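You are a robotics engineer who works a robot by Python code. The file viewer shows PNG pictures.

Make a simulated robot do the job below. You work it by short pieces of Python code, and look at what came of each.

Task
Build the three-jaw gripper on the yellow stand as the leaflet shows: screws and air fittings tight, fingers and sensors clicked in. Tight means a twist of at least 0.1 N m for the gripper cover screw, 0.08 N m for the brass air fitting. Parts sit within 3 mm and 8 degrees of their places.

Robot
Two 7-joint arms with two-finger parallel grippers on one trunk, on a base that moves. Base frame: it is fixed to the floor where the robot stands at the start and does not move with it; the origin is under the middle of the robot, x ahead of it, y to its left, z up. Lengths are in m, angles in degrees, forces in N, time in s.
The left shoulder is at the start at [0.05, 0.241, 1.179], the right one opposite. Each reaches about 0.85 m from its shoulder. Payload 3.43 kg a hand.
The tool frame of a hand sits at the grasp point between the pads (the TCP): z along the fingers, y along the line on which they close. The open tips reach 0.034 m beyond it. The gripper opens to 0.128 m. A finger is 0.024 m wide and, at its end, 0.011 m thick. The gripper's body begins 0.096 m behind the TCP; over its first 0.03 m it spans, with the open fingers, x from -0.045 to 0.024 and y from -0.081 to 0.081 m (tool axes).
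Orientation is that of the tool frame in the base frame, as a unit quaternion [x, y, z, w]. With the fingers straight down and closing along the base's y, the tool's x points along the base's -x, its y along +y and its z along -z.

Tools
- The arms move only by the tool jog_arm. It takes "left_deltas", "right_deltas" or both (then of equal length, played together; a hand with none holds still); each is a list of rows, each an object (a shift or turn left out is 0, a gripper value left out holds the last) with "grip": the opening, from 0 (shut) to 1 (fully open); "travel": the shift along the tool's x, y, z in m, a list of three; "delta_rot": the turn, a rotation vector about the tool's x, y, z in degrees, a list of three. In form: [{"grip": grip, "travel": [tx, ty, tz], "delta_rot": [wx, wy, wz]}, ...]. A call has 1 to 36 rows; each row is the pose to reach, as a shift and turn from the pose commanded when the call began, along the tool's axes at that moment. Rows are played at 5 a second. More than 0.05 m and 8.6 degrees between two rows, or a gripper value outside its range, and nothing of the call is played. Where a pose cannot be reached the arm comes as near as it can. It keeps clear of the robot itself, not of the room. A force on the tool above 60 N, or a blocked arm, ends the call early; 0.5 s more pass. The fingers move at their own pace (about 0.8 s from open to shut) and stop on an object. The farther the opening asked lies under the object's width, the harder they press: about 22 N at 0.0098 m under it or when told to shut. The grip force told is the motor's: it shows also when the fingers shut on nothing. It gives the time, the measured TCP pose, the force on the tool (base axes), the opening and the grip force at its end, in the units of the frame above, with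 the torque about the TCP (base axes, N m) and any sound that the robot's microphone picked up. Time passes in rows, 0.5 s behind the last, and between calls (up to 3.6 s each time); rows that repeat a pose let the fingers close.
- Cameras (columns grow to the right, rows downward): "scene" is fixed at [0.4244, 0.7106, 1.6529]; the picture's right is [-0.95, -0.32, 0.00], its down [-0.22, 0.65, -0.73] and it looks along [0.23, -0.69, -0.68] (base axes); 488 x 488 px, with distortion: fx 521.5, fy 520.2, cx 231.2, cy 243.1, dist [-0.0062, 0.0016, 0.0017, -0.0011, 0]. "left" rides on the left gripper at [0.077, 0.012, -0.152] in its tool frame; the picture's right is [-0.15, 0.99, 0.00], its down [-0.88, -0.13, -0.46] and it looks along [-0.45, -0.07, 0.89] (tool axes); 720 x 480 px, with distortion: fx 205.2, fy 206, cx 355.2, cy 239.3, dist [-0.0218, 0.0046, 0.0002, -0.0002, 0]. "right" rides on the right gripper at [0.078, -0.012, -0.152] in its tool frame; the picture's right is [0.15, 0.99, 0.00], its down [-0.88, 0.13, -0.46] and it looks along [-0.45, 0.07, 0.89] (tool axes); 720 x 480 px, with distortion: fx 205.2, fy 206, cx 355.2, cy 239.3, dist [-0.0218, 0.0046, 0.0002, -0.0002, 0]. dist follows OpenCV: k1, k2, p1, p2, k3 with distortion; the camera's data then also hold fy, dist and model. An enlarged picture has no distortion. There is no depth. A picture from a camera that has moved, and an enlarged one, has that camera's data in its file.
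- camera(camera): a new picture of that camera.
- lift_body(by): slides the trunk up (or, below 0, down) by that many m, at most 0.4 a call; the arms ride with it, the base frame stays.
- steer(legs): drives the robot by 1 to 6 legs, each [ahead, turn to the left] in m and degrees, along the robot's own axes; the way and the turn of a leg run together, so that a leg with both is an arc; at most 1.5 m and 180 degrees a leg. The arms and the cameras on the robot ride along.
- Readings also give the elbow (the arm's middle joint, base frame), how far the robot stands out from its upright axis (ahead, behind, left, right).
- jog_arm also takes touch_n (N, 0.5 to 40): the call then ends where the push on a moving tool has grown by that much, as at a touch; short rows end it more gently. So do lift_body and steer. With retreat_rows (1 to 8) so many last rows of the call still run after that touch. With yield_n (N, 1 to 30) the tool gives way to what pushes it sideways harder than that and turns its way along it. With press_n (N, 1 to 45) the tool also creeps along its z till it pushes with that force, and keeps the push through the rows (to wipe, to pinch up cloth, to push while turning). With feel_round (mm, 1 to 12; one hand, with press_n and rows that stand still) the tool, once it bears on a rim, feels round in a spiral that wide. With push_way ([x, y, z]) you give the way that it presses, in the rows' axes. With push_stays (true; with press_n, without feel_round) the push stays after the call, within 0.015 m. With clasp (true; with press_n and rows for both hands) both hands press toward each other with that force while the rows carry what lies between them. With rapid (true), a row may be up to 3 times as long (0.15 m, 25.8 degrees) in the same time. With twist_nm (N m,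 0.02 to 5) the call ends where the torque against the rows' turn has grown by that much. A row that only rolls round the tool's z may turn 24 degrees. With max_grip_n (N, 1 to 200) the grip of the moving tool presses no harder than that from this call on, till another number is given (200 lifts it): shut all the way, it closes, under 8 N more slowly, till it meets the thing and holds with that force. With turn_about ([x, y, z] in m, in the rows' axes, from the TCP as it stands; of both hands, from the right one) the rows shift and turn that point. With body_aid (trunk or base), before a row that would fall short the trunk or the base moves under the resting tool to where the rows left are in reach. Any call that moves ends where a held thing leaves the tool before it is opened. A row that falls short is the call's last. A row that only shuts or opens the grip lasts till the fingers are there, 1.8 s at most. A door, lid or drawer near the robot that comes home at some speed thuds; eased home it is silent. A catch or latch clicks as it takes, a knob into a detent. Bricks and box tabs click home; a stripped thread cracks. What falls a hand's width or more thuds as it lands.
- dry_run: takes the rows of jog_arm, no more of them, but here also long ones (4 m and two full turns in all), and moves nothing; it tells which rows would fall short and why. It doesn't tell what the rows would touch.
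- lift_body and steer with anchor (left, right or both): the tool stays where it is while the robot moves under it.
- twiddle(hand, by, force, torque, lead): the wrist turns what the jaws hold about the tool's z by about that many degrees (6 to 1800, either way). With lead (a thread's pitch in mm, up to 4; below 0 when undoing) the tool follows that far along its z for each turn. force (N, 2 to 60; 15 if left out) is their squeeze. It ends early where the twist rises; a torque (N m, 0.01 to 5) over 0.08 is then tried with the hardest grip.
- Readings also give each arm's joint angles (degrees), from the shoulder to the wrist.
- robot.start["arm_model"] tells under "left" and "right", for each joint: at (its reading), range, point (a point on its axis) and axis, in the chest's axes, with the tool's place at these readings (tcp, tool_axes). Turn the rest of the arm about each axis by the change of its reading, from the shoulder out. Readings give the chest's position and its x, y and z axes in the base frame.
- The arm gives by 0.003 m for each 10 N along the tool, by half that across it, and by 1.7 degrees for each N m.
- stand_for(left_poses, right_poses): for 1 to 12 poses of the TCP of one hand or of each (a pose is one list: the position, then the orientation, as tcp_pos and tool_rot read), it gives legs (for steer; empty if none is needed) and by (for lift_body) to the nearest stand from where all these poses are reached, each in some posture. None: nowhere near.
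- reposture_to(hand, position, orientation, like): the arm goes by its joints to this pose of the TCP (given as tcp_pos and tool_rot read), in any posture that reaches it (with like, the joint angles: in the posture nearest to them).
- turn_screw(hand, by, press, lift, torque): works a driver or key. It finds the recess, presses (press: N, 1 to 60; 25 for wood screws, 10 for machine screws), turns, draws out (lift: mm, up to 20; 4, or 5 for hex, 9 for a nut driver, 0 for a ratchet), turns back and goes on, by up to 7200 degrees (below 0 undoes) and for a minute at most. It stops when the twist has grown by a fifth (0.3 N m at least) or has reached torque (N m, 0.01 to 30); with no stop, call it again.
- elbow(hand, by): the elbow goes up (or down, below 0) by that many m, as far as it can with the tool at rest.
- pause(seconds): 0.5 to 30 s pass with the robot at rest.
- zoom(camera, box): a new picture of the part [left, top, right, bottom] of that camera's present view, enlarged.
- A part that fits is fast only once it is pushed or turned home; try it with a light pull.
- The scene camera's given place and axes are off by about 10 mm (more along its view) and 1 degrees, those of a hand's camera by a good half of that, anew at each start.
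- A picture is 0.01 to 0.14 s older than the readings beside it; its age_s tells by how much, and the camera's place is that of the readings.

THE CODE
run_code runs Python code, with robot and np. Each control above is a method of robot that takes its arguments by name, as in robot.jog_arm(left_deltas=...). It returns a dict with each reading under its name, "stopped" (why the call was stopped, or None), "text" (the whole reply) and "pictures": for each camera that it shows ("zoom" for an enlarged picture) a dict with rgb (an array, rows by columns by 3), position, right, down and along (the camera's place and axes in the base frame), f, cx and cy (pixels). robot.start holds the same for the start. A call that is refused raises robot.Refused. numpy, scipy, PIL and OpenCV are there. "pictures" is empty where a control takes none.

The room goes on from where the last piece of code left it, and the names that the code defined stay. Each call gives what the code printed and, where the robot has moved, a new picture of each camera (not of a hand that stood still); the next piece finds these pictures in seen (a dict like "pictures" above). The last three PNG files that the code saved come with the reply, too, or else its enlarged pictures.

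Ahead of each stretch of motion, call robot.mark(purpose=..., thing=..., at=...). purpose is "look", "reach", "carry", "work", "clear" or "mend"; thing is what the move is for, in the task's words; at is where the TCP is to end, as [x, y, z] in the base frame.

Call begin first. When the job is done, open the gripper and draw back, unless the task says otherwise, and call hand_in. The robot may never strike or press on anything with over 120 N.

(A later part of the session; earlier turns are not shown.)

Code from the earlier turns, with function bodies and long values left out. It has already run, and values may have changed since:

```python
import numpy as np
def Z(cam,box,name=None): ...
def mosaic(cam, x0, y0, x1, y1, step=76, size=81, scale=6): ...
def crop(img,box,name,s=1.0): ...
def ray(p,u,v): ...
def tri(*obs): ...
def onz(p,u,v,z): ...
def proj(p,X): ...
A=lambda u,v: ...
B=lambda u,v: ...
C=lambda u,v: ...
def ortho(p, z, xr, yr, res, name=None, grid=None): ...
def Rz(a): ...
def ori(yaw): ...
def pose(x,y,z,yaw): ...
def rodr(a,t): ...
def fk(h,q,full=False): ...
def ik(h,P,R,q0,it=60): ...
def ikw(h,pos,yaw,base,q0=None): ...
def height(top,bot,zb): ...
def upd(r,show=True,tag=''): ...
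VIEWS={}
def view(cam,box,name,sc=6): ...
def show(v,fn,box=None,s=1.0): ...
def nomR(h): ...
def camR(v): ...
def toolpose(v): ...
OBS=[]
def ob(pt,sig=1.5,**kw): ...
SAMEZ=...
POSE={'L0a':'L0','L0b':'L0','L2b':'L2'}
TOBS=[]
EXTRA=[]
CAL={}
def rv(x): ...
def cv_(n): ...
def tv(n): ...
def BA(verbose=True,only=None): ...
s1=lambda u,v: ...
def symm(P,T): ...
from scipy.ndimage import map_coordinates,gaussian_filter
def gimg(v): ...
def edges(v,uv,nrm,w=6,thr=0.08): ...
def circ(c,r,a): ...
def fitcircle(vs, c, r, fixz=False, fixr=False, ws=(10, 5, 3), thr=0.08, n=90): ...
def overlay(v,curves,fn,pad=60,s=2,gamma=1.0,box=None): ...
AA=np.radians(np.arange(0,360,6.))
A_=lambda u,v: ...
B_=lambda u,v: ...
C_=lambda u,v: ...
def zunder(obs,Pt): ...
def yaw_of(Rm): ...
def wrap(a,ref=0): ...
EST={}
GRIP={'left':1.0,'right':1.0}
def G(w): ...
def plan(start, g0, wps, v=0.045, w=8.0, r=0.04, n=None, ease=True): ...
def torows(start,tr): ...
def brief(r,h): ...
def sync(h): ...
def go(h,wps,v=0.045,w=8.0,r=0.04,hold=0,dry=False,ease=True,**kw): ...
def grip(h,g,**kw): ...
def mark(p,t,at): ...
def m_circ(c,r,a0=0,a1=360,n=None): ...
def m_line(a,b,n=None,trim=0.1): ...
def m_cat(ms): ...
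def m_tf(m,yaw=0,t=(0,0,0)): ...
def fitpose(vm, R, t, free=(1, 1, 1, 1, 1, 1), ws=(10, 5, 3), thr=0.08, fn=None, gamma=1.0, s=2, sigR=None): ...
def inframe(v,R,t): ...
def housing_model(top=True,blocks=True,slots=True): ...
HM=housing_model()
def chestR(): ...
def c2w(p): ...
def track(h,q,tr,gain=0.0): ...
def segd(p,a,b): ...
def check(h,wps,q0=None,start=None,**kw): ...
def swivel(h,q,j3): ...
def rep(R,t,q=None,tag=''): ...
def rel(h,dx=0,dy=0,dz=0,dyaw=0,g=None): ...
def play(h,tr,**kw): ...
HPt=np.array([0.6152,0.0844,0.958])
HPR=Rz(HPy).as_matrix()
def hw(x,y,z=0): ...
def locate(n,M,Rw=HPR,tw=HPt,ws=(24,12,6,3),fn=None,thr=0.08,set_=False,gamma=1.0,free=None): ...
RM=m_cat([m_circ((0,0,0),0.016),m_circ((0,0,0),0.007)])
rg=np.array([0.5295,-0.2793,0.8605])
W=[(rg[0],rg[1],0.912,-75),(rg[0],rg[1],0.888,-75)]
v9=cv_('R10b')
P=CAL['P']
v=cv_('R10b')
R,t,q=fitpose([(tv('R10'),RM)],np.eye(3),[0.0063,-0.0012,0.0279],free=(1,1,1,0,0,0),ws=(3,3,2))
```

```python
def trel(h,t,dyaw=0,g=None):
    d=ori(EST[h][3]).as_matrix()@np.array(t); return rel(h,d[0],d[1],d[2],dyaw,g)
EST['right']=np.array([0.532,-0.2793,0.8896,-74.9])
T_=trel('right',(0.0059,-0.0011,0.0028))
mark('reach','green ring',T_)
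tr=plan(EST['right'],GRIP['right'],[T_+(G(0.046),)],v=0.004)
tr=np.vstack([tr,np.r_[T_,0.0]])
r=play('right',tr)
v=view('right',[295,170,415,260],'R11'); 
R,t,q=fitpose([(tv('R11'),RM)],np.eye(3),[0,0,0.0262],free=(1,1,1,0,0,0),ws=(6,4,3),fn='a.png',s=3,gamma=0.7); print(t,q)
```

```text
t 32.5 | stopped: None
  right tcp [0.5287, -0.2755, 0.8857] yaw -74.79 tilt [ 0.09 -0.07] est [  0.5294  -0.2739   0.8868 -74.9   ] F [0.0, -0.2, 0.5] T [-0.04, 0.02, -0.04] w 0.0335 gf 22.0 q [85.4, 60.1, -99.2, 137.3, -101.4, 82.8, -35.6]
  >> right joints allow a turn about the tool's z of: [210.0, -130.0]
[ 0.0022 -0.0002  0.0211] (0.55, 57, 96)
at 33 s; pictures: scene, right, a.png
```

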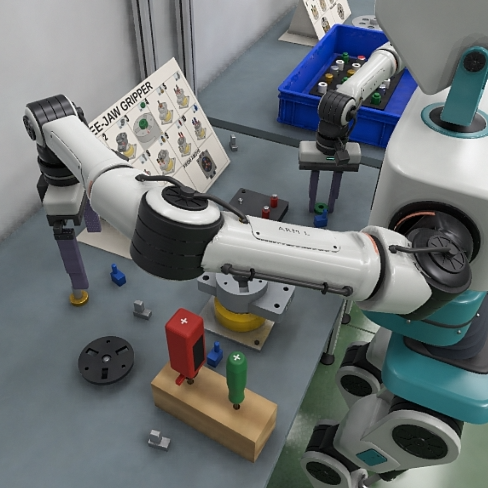

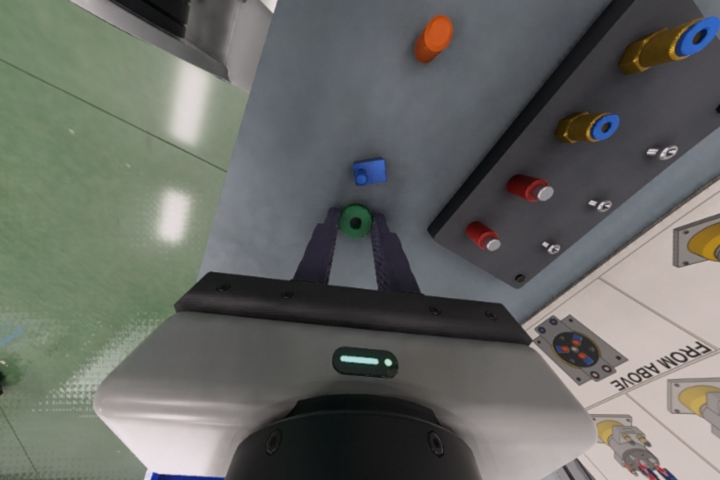

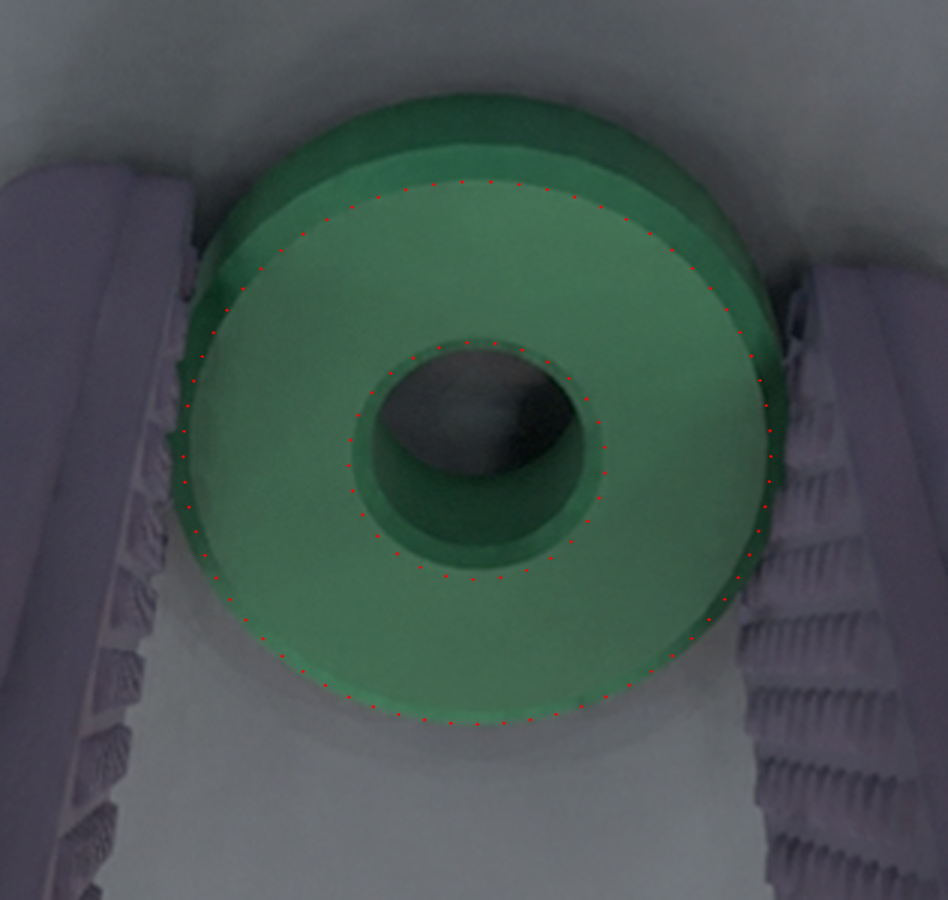

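```python
from scipy.optimize import minimize
def score(v,M,R,t,sat=0.35,d=1.0):
    X,Tn=M; Xw=X@R.T+t; uv=proj(v,Xw); tg=proj(v,Xw+1e-4*Tn@R.T)-uv; tg/=np.linalg.norm(tg,axis=1)[:,None]; nr=np.c_[tg[:,1],-tg[:,0]]
    g=gimg(v); a=uv+d*nr;b=uv-d*nr; pp=np.vstack([a,b]); n=len(uv)
    s=np.stack([map_coordinates(g[:,:,c],[pp[:,1],pp[:,0]],order=1,mode='nearest') for c in range(3)],-1)
    return np.tanh(np.linalg.norm(s[:n]-s[n:],axis=1)/np.sqrt(3)/sat).mean()
def search(v,M,R,t,rng=0.003,zr=0.0,yr=0.0,step=0.0003,sat=0.35,zs=0.001,ys=1.0):
    # grid over sideways shifts; depth is searched along the line of sight
    t=np.array(t,float); los=t-v['position']; los=los/abs(los[2])*np.sign(los[2])*np.sign(los[2]); best=[]
    for dz in (np.arange(-zr,zr+1e-9,zs) if zr else [0]):
      for dy in (np.arange(-yr,yr+1e-9,ys) if yr else [0]):
        RR=Rz(dy).as_matrix()@R
        for x in np.arange(-rng,rng+1e-9,step):
            for y in np.arange(-rng,rng+1e-9,step):
                tt=t+los*dz+np.array([x,y,0]); best.append((score(v,M,RR,tt,sat,1.5),dy,tt))
    s,dy,tt=max(best,key=lambda b:b[0]); return Rz(dy).as_matrix()@R,tt,s
FL=np.diag([1,-1,-1.])   # part frame (z up) in the tool frame
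RM=m_cat([m_circ((0,0,0),0.016),m_circ((0,0,0),0.007),m_circ((0,0,-0.001),0.006,90,270),m_circ((0,0,-0.0015),0.0175,-60,60)])
v=tv('R11'); R,t,s=search(v,RM,FL,[0,0,0.0255],rng=0.0021,zr=0.003); print(t,s)
R,t,q=fitpose([(v,RM)],R,t,free=(1,1,1,0,0,0),ws=(3,2),fn='a.png',s=3,gamma=0.7); print(t,q)
```

```text
[ 0.0019 -0.0002  0.0225] 0.9181083484945554
[ 0.001 -0.     0.025] (0.12, 123, 132)
at 33 s; pictures: a.png
```

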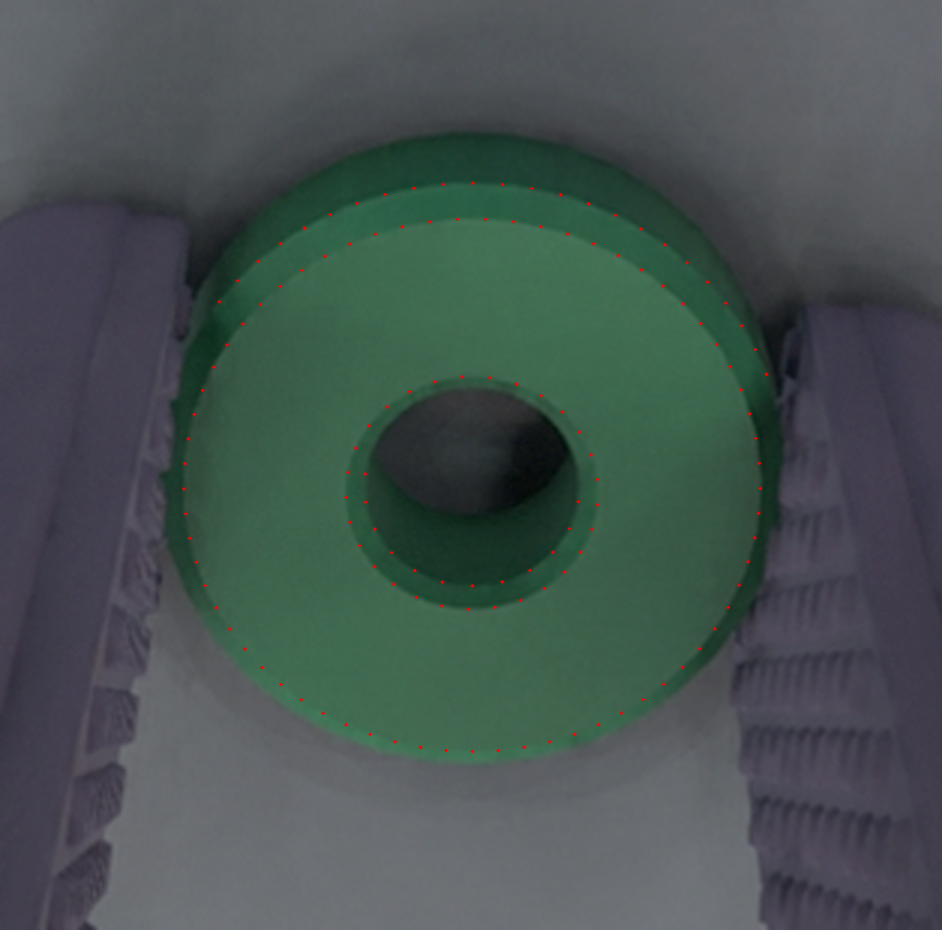

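```python
def plan(start,g0,wps,v=0.045,w=8.0,r=0.04,n=None,ease=True):
    pts=[np.r_[start,g0]]
    for p in wps:
        p=list(p)
        if len(p)==4: p.append(pts[-1][4])
        pts.append(np.array(p,float))
    dense=[pts[0]]
    for i in range(1,len(pts)-1):
        a,b,c=pts[i-1:i+2]; la=np.linalg.norm((b-a)[:3]); lc=np.linalg.norm((c-b)[:3])
        ri=r[i-1] if hasattr(r,'__len__') else r
        p0=b+(a-b)*min(0.5,ri/max(la,1e-9)); p2=b+(c-b)*min(0.5,ri/max(lc,1e-9))
        for t in np.linspace(0,1,15): dense.append((1-t)**2*p0+2*t*(1-t)*b+t*t*p2)
    dense.append(pts[-1]); dense=np.array(dense); d=np.diff(dense,axis=0)
    cost=np.maximum(np.linalg.norm(d[:,:3],axis=1)/v,np.abs(d[:,3])/w)+1e-9
    s=np.r_[0,np.cumsum(cost)]; T=s[-1]
    head,tail=([0.35,0.7],[0.7,0.45,0.24,0.1,0.03]) if (ease and T>3 and v>0.015) else (([],[0.5]) if ease and T>1 else ([],[]))
    m=max(int(np.ceil(T-sum(head)-sum(tail)-1e-6)),0 if tail else 1)
    wt=np.array(head+[1.0]*m+tail)
    ss=np.cumsum(wt)/wt.sum()*T
    return np.stack([np.interp(ss,s,dense[:,k]) for k in range(5)],1)
RING_T=np.array([0.001,0,0.025])
def tcp_for(world,yaw,off): return tuple(np.array(world)-ori(yaw).as_matrix()@np.array(off))+(yaw,)
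T_=tcp_for(HPt+[0,0,0.022],-60,RING_T)
x,y=EST['right'][:2]
W=[(x,y,0.95,-74.9),(0.575,-0.08,1.03,-67),(T_[0],T_[1],1.03,-60),T_]
check('right',W,r=[0.03,0.06,0.03])
mark('carry','green ring',T_)
r=go('right',W,r=[0.03,0.06,0.03])
v=view('right',[280,110,450,290],'R12'); show(v,'a.png')
```

```text
15 rows; end q [100. -14. -88.  81. -80.  91. -33.] elbow [ 0.578 -0.215  1.234] margins [ 68.   9.  49.   5.  66.  22. 137.] axis clearance {'red': 0.284, 'green': 0.317}
t 35.8 | stopped: None
  right tcp [0.616, 0.0827, 1.0041] yaw -59.90 tilt [-0.16 -0.04] est [  0.6157   0.0835   1.005  -60.    ] F [-0.1, 0.1, 0.0] T [-0.02, -0.01, -0.02] w 0.0335 gf 22.6 q [100.6, -14.0, -88.7, 80.9, -79.5, 90.3, -33.6]
  >> right joints allow a turn about the tool's z of: [200.0, -140.0]
at 36 s; pictures: scene, right, a.png
```

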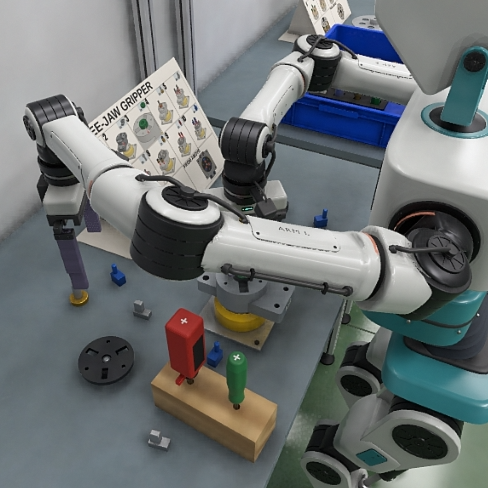

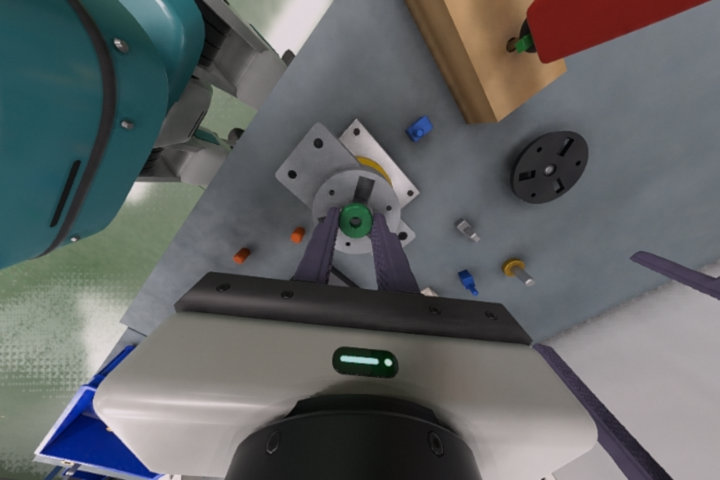

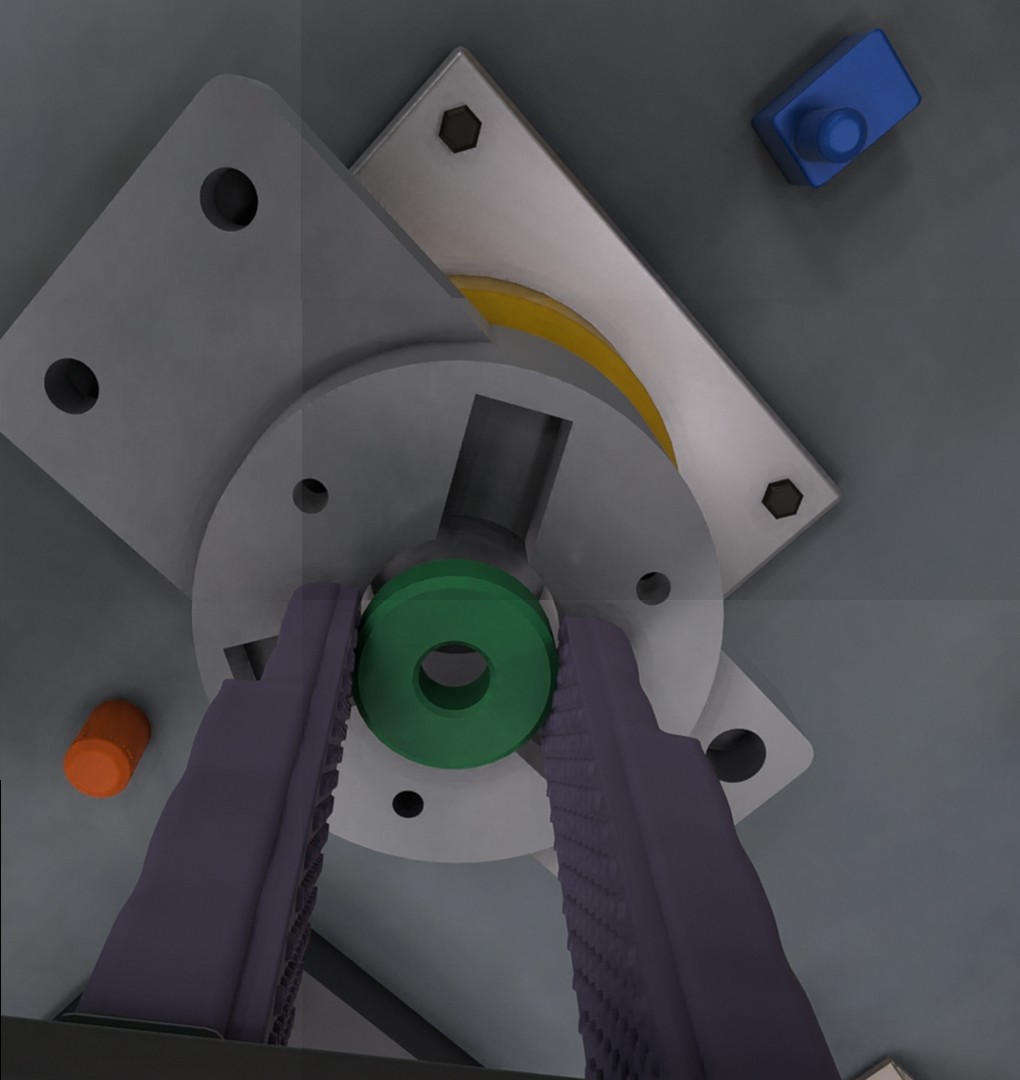

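```python
w=locate('R12',HM,ws=(14,8,4,3),fn='a.png')
R,t,q=fitpose([(tv('R12'),RM)],FL,RING_T,free=(1,1,1,0,0,0),ws=(3,2)); print(t,q)
ringw=w['pt']+w['Rt']@(t+[0,0,0.012]); print('ring bottom - bore',(ringw-HPt)*1000)
ob('bFL',R12=(460,128)); ob('bBL',R12=(782,498)); ob('finL1',R12=(841,133)); ob('tip1',R12=(98,770))
ob('HA',R12=(310,496)); ob('HB',R12=(408,804)); ob('HC',R12=(653,588)); ob('AL',R12=(229,199)); ob('AR',R12=(71,386))
def rigid(P,T):
    if 'HA' not in P: return []
    d=lambda a,b:np.linalg.norm(P[a]-P[b])
    return [(d(a,b)-0.062354)/0.0001 for a,b in(('HA','HB'),('HB','HC'),('HA','HC'),('hA','hB'),('hB','hC'),('hA','hC'))]+[(d('AL','AR')-0.044)/0.0001,(P['HA'][2]-P['AL'][2]-0.022)/0.0001]
s7=lambda u,v:(u/2-0.25,v/2-0.25)
ob('AL',S6=s7(1045,669)); ob('AR',S6=s7(1154,467))
SAMEZ+= [['HA','HB','HC'],['AL','AR']]; EXTRA.append(rigid)
for k,p in dict(HA=hw(0.036,0),HB=hw(-0.018,0.0312),HC=hw(-0.018,-0.0312)).items(): CAL['P'][k]=p
BA(only=['HA','HB','HC','AL','AR','pinB','pinS']); P=CAL['P']
print((P['HA']+P['HB']+P['HC'])/3,CAL['cams']['R12'][3])
```

```text
located right [  0.6153   0.0833   1.0032 -59.8811] tilt [-0.11 -0.07] vs est [-0.35 -0.18 -1.78  0.12] vs reading [-0.42 -0.13 -1.61] (0.33, 247, 361)
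[ 0.0011 -0.      0.0247] (0.16, 108, 132)
ring bottom - bore [-0.4608 -0.1637  8.4895]
rms 0.6188060634256622 worst [(('L2b', 'w1'), 1.9), (('L2', 'jawL1'), 1.7), (('R1', 'fit2'), 1.7), (('R2g', 'tPB'), 1.5), (('S0', 'w1'), 1.4)]
scene [ 7.27 -5.78 -3.13] [ 0.29  0.15 -0.11] sd [1.31 1.15 1.71] [0.07 0.06 0.06]
left [-2.05 -2.95  0.37] [-0.37 -0.19  0.24] sd [0.43 0.14 0.93] [0.06 0.08 0.07]
right [  3.09   0.94 -12.31] [ 0.17 -0.38  0.58] sd [0.43 0.15 0.94] [0.05 0.08 0.06]
L0 [0.29 0.23 0.17] [-0.01 -0.01  0.04]
L2 [0.02 0.24 0.39] [-0.03 -0.02 -0.04]
L3 [-0.8   0.04 -0.81] [ 0.02  0.03 -0.02]
R0 [ 0.18 -0.16  0.11] [-0.   -0.01 -0.01]
R1 [-0.01  0.91 -0.08] [ 0.12  0.02 -0.09]
R10b [ 0.32  0.55 -0.51] [-0.01  0.   -0.02]
R12 [-0.29 -0.47 -0.24] [-0.01 -0.01 -0.03]
R2 [-0.01 -0.27  0.25] [ 0.   -0.01  0.07]
R3 [-0.01 -0.31  0.26] [-0.  0.  0.]
R5 [ 0.64 -0.12  0.71] [-0.02 -0.02  0.08]
R9b [-0.42 -0.51 -0.26] [ 0.01 -0.03  0.03]
AL [0.5407 0.116  0.9365] [0.5 0.5 1.2]
AR [0.5349 0.0724 0.9365] [0.5 0.5 1.2]
HA [0.5798 0.0886 0.9585] [0.5 0.5 1.2]
HB [0.6294 0.0507 0.9586] [0.5 0.5 1.2]
HC [0.6374 0.1126 0.9586] [0.5 0.5 1.2]
pinB [0.6192 0.1171 0.9191] [0.6 0.6 1.2]
pinS [0.6109 0.0515 0.9189] [0.6 0.6 1.3]
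[0.6155 0.084  0.9586] [0.6155 0.083  1.0046]
at 36 s; pictures: a.png
```

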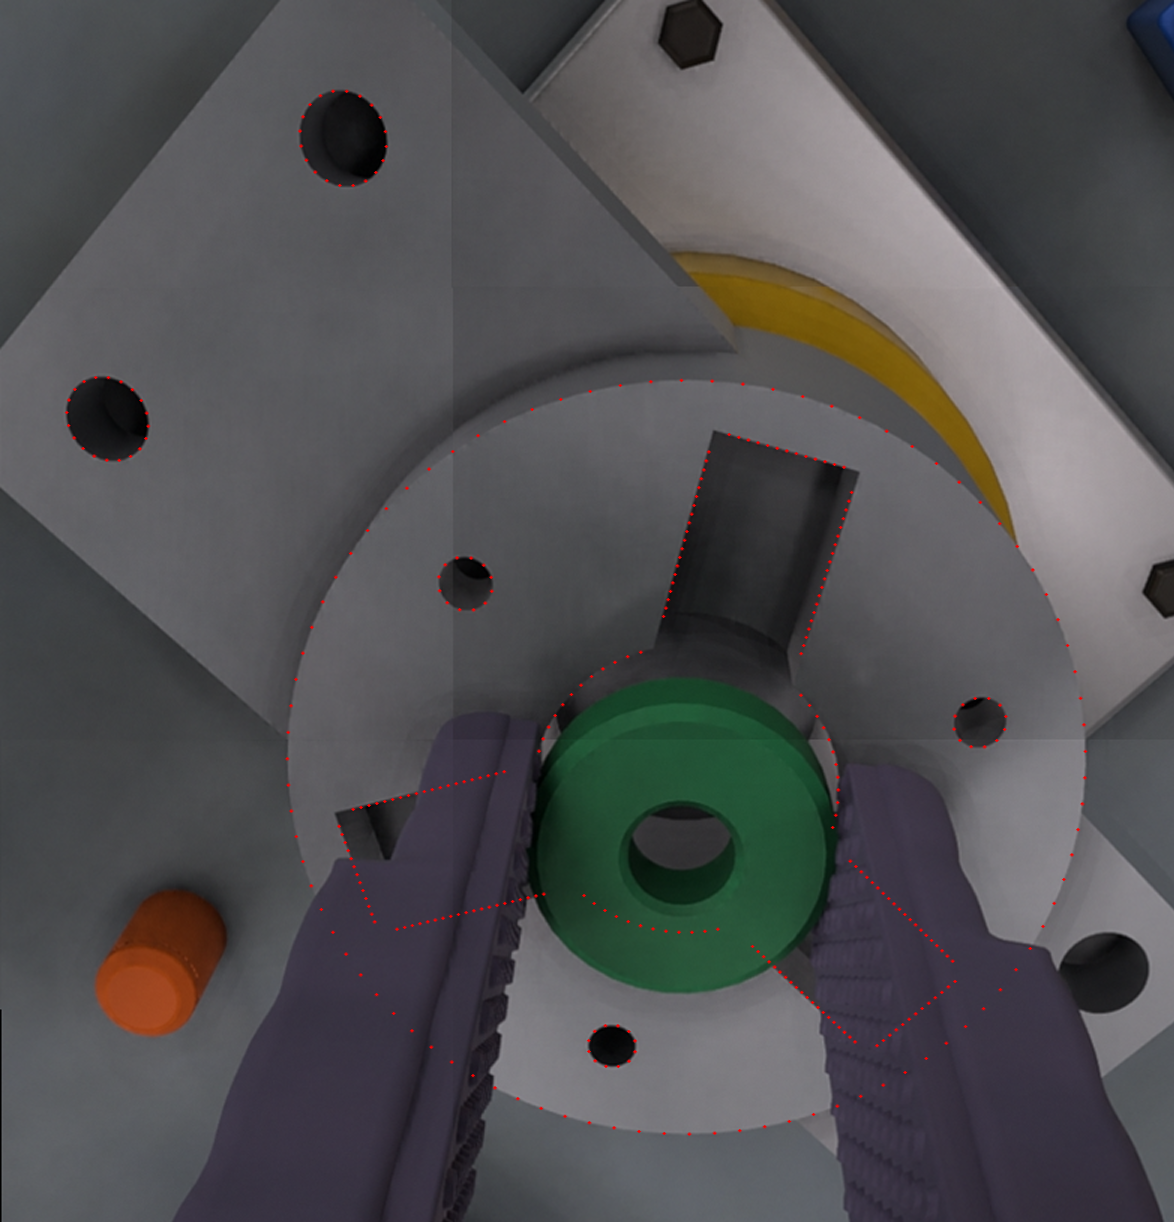

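```python
HPt=np.array([0.6154,0.0841,0.9585])
w=locate('R12',HM,tw=HPt,ws=(14,8,4,3),set_=True)
W=[rel('right',0.00046,0.00016,-0.005),rel('right',0.00046,0.00016,-0.0118)]
mark('carry','green ring',W[-1])
r=go('right',W,v=0.004,r=0.002,touch_n=4)
v=view('right',[280,110,450,290],'R13')
def locate(n,M,Rw=None,tw=None,ws=(14,8,4,3),fn=None,thr=0.08,set_=False,gamma=1.0,free=None):
    Rw=HPR if Rw is None else Rw; tw=HPt if tw is None else tw
    v=cv_(n); h=v['cam']
    R,t,s=search(v,M,Rw,tw,rng=0.003,step=0.0005)
    if free is None:
        R,t,q=fitpose([(v,M)],R,t,free=(1,1,1,0,0,0),ws=ws[1:3],thr=thr)
        R,t,q=fitpose([(v,M)],R,t,ws=ws[2:],fn=fn,thr=thr,gamma=gamma,s=1.5)
    else: R,t,q=fitpose([(v,M)],R,t,free=free,ws=ws[1:],fn=fn,thr=thr,gamma=gamma,s=1.5)
    D=Rw@R.T; pt=tw+D@(v['pt']-t); Rt=D@v['Rt']
    e=np.r_[pt,wrap(yaw_of(Rt),EST[h][3])]
    print('located',h,e.round(5),'tilt',np.degrees(Rt[:2,2]).round(2),'vs est',((e-EST[h])*[1000,1000,1000,1]).round(2),'vs reading',((pt-v['pt'])*1000).round(2),q)
    if set_: EST[h]=e
    w=dict(v); w.update(position=tw+D@(v['position']-t),right=D@v['right'],down=D@v['down'],along=D@v['along'],pt=pt,Rt=Rt)
    return w
w=locate('R13',HM,fn='a.png')
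R,t,q=fitpose([(tv('R13'),RM)],FL,RING_T,free=(1,1,1,0,0,0),ws=(3,2)); print(t,q)
ringw=w['pt']+w['Rt']@(t+[0,0,0.012]); print('ring bottom - bore',(ringw-HPt)*1000)
```

```text
located right [  0.6155   0.0831   1.0038 -59.8657] tilt [-0.11 -0.06] vs est [-0.16 -0.45 -1.24  0.13] vs reading [ 0.06  0.07 -0.83] (0.33, 248, 361)
t 37.4 | stopped: stopped in row 4 (right hand): the force on the tool changed by as much as was asked; the commanded pose now lies on the row's line, as far along as the tool got
  right tcp [0.6162, 0.0835, 0.9946] yaw -59.90 tilt [-0.1   0.06] est [  0.616    0.0832   0.9946 -59.8657] F [0.4, -0.5, 0.2] T [-0.01, -0.01, 0.02] w 0.0335 gf 22.1 q [99.7, -13.9, -89.7, 81.4, -80.3, 89.3, -33.4]
  >> right joints allow a turn about the tool's z of: [210.0, -140.0]
  >> stopped in row 4 (right hand): the force on the tool changed by as much as was asked; the commanded pose now lies on the row's line, as far along as the tool got
located right [  0.6156   0.0825   0.9933 -59.8644] tilt [-0.13 -0.13] vs est [-0.38 -0.76 -1.32  0.  ] vs reading [-0.6  -1.28 -0.77] (0.34, 237, 361)
[ 0.001  -0.      0.0248] (0.18, 109, 132)
ring bottom - bore [-0.3928 -0.8148 -1.9889]
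at 37 s; pictures: scene, right, a.png
```

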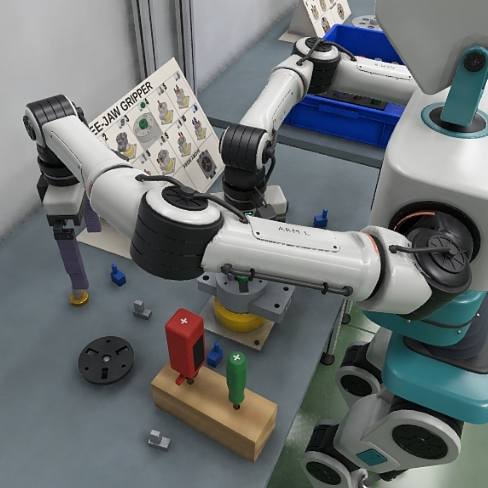

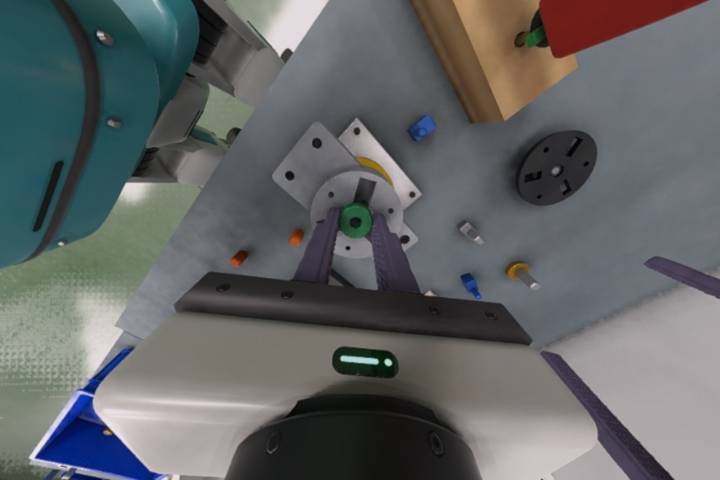

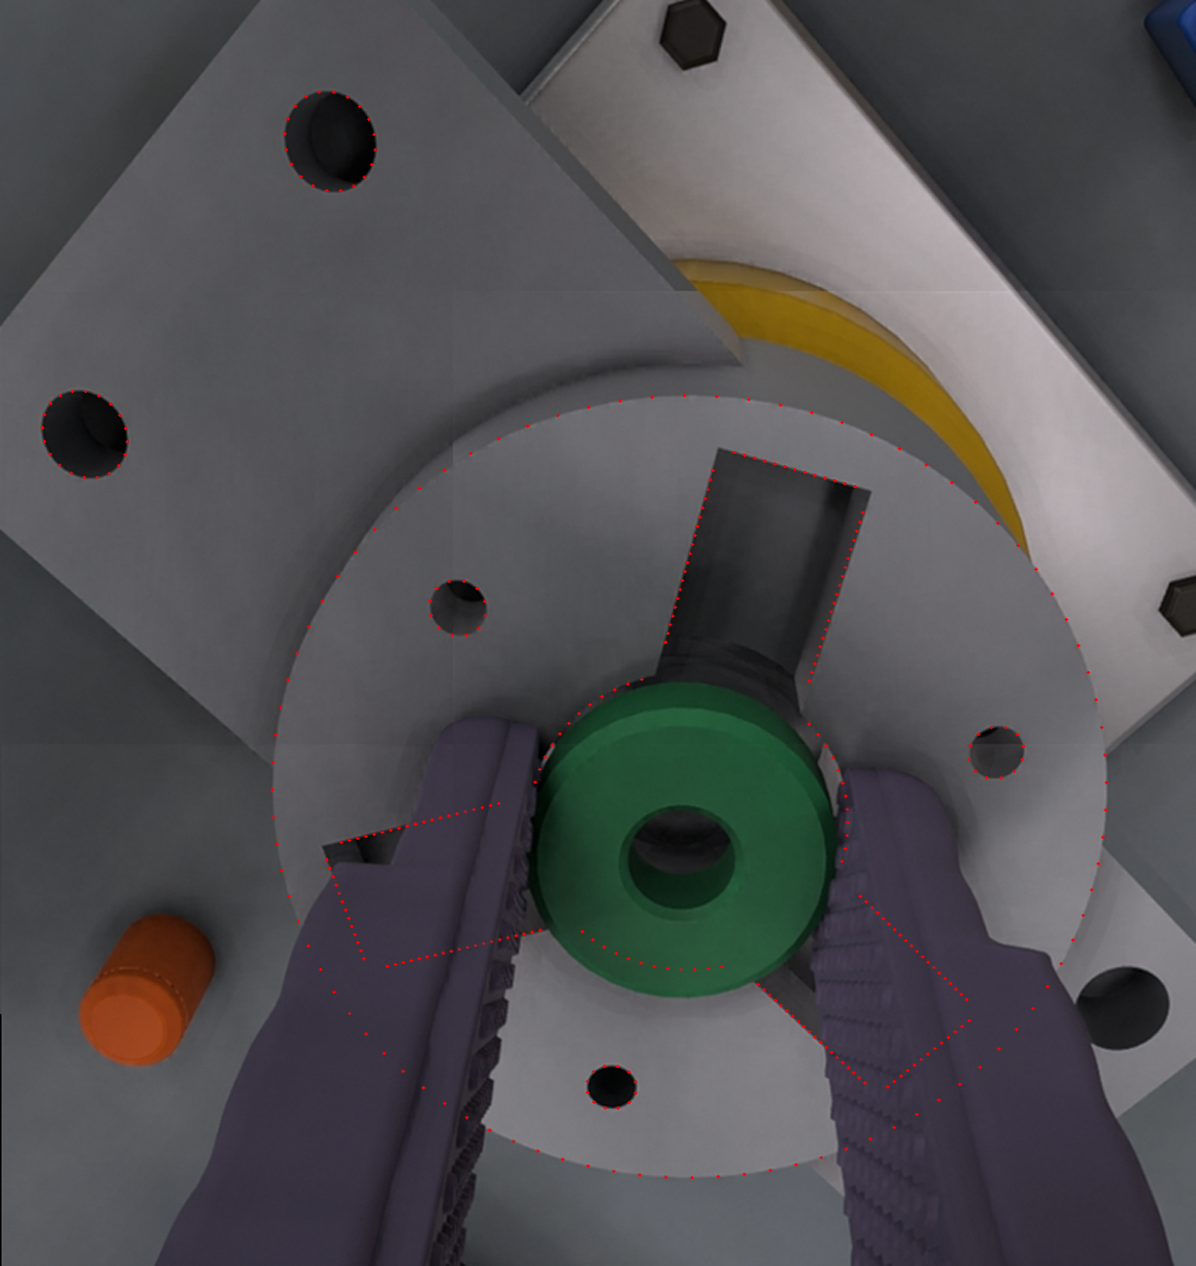

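```python
EST['right']=np.array([0.6156,0.0825,0.9933,-59.86])
T_=rel('right',0.0003,0.0007,-0.0007)
mark('carry','green ring',T_)
r=play('right',np.array([np.r_[T_,0.0],np.r_[T_,G(0.048)]]))
v=view('right',[280,110,450,290],'R14')
w=locate('R14',HM,set_=True)
R,t,s=search(w,RM,Rz(120).as_matrix(),HPt+[0,0,-0.024],rng=0.0015,zr=0.002); print(t-HPt,s)
overlay(w,[circ(t,0.016,AA),circ(t,0.007,AA[::2])],'a.png',pad=200,s=2.5,gamma=0.6);
```

```text
t 38.1 | stopped: None
  right tcp [0.6157, 0.0837, 0.9936] yaw -59.90 tilt [0. 0.] est [  0.6159   0.0832   0.9926 -59.86  ] F [1.1, 0.0, 2.5] T [-0.06, -0.02, 0.03] w 0.0484 gf 0.0 q [99.7, -14.1, -89.8, 81.2, -80.4, 89.3, -33.4]
  >> right joints allow a turn about the tool's z of: [210.0, -140.0]
located right [  0.6159   0.0834   0.9933 -59.8721] tilt [ 0.02 -0.05] vs est [-0.02  0.2   0.67 -0.01] vs reading [ 0.17 -0.64 -0.27] (0.29, 280, 361)
[ 0.001  0.    -0.026] 0.6455958358027772
at 38 s; pictures: scene, right, a.png
```

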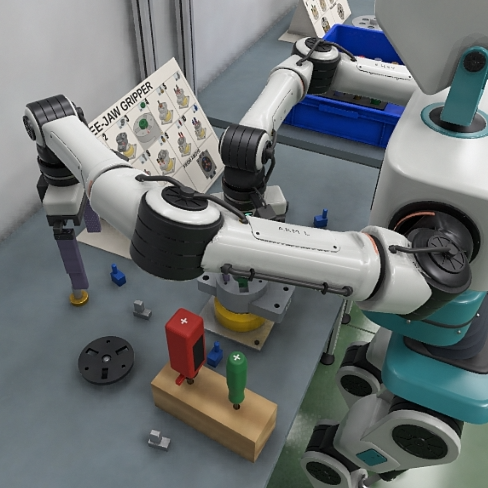

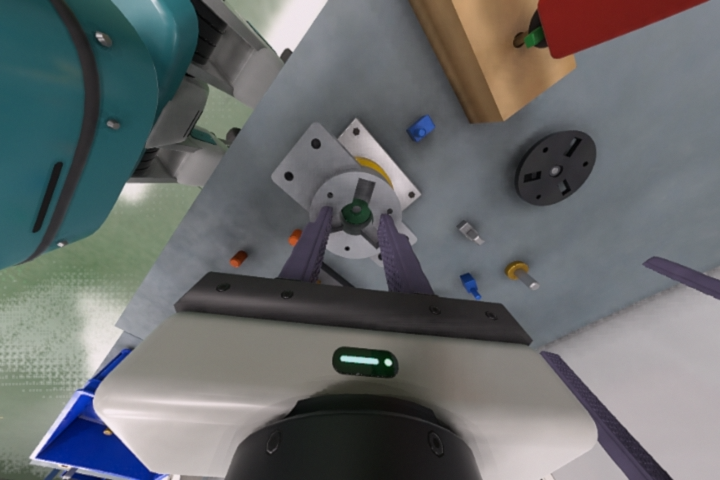

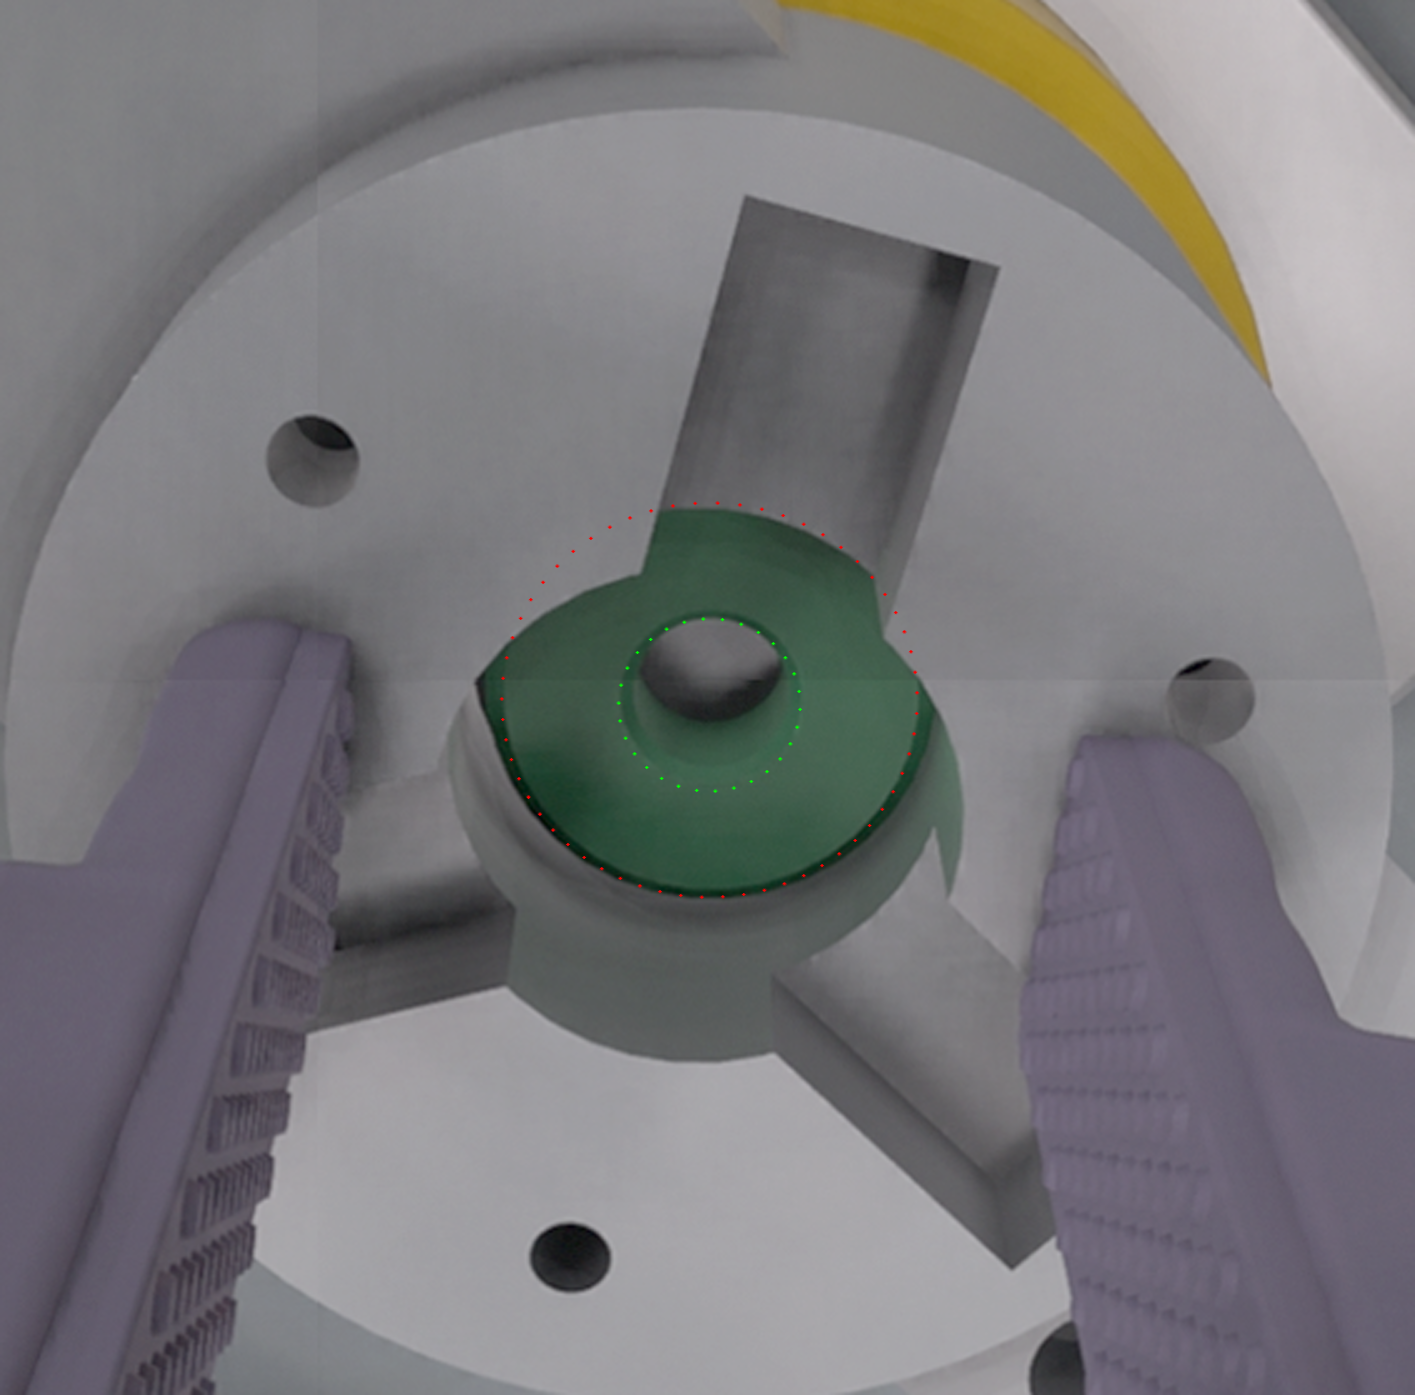

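```python
S0=cv_('S0'); vL3=cv_('L3'); vR2=cv_('R2'); vR1=cv_('R1'); TZ=0.8488
C_=lambda u,v:(S0,300+u/1.1,1450+v/1.1)
show(vL3,'a.png',[720,150,870,360],7)
uv=proj(S0,P['jawL1']); x,y=int(uv[0])-60,int(uv[1])-40; print(x,y); show(S0,'b.png',[x,y,x+170,y+180],8)
uv=proj(S0,P['jawL2']); x,y=int(uv[0])-60,int(uv[1])-40; print(x,y); show(S0,'c.png',[x,y,x+170,y+180],8)
```

```text
771 1771
869 2555
at 38 s; pictures: a.png, b.png, c.png
```

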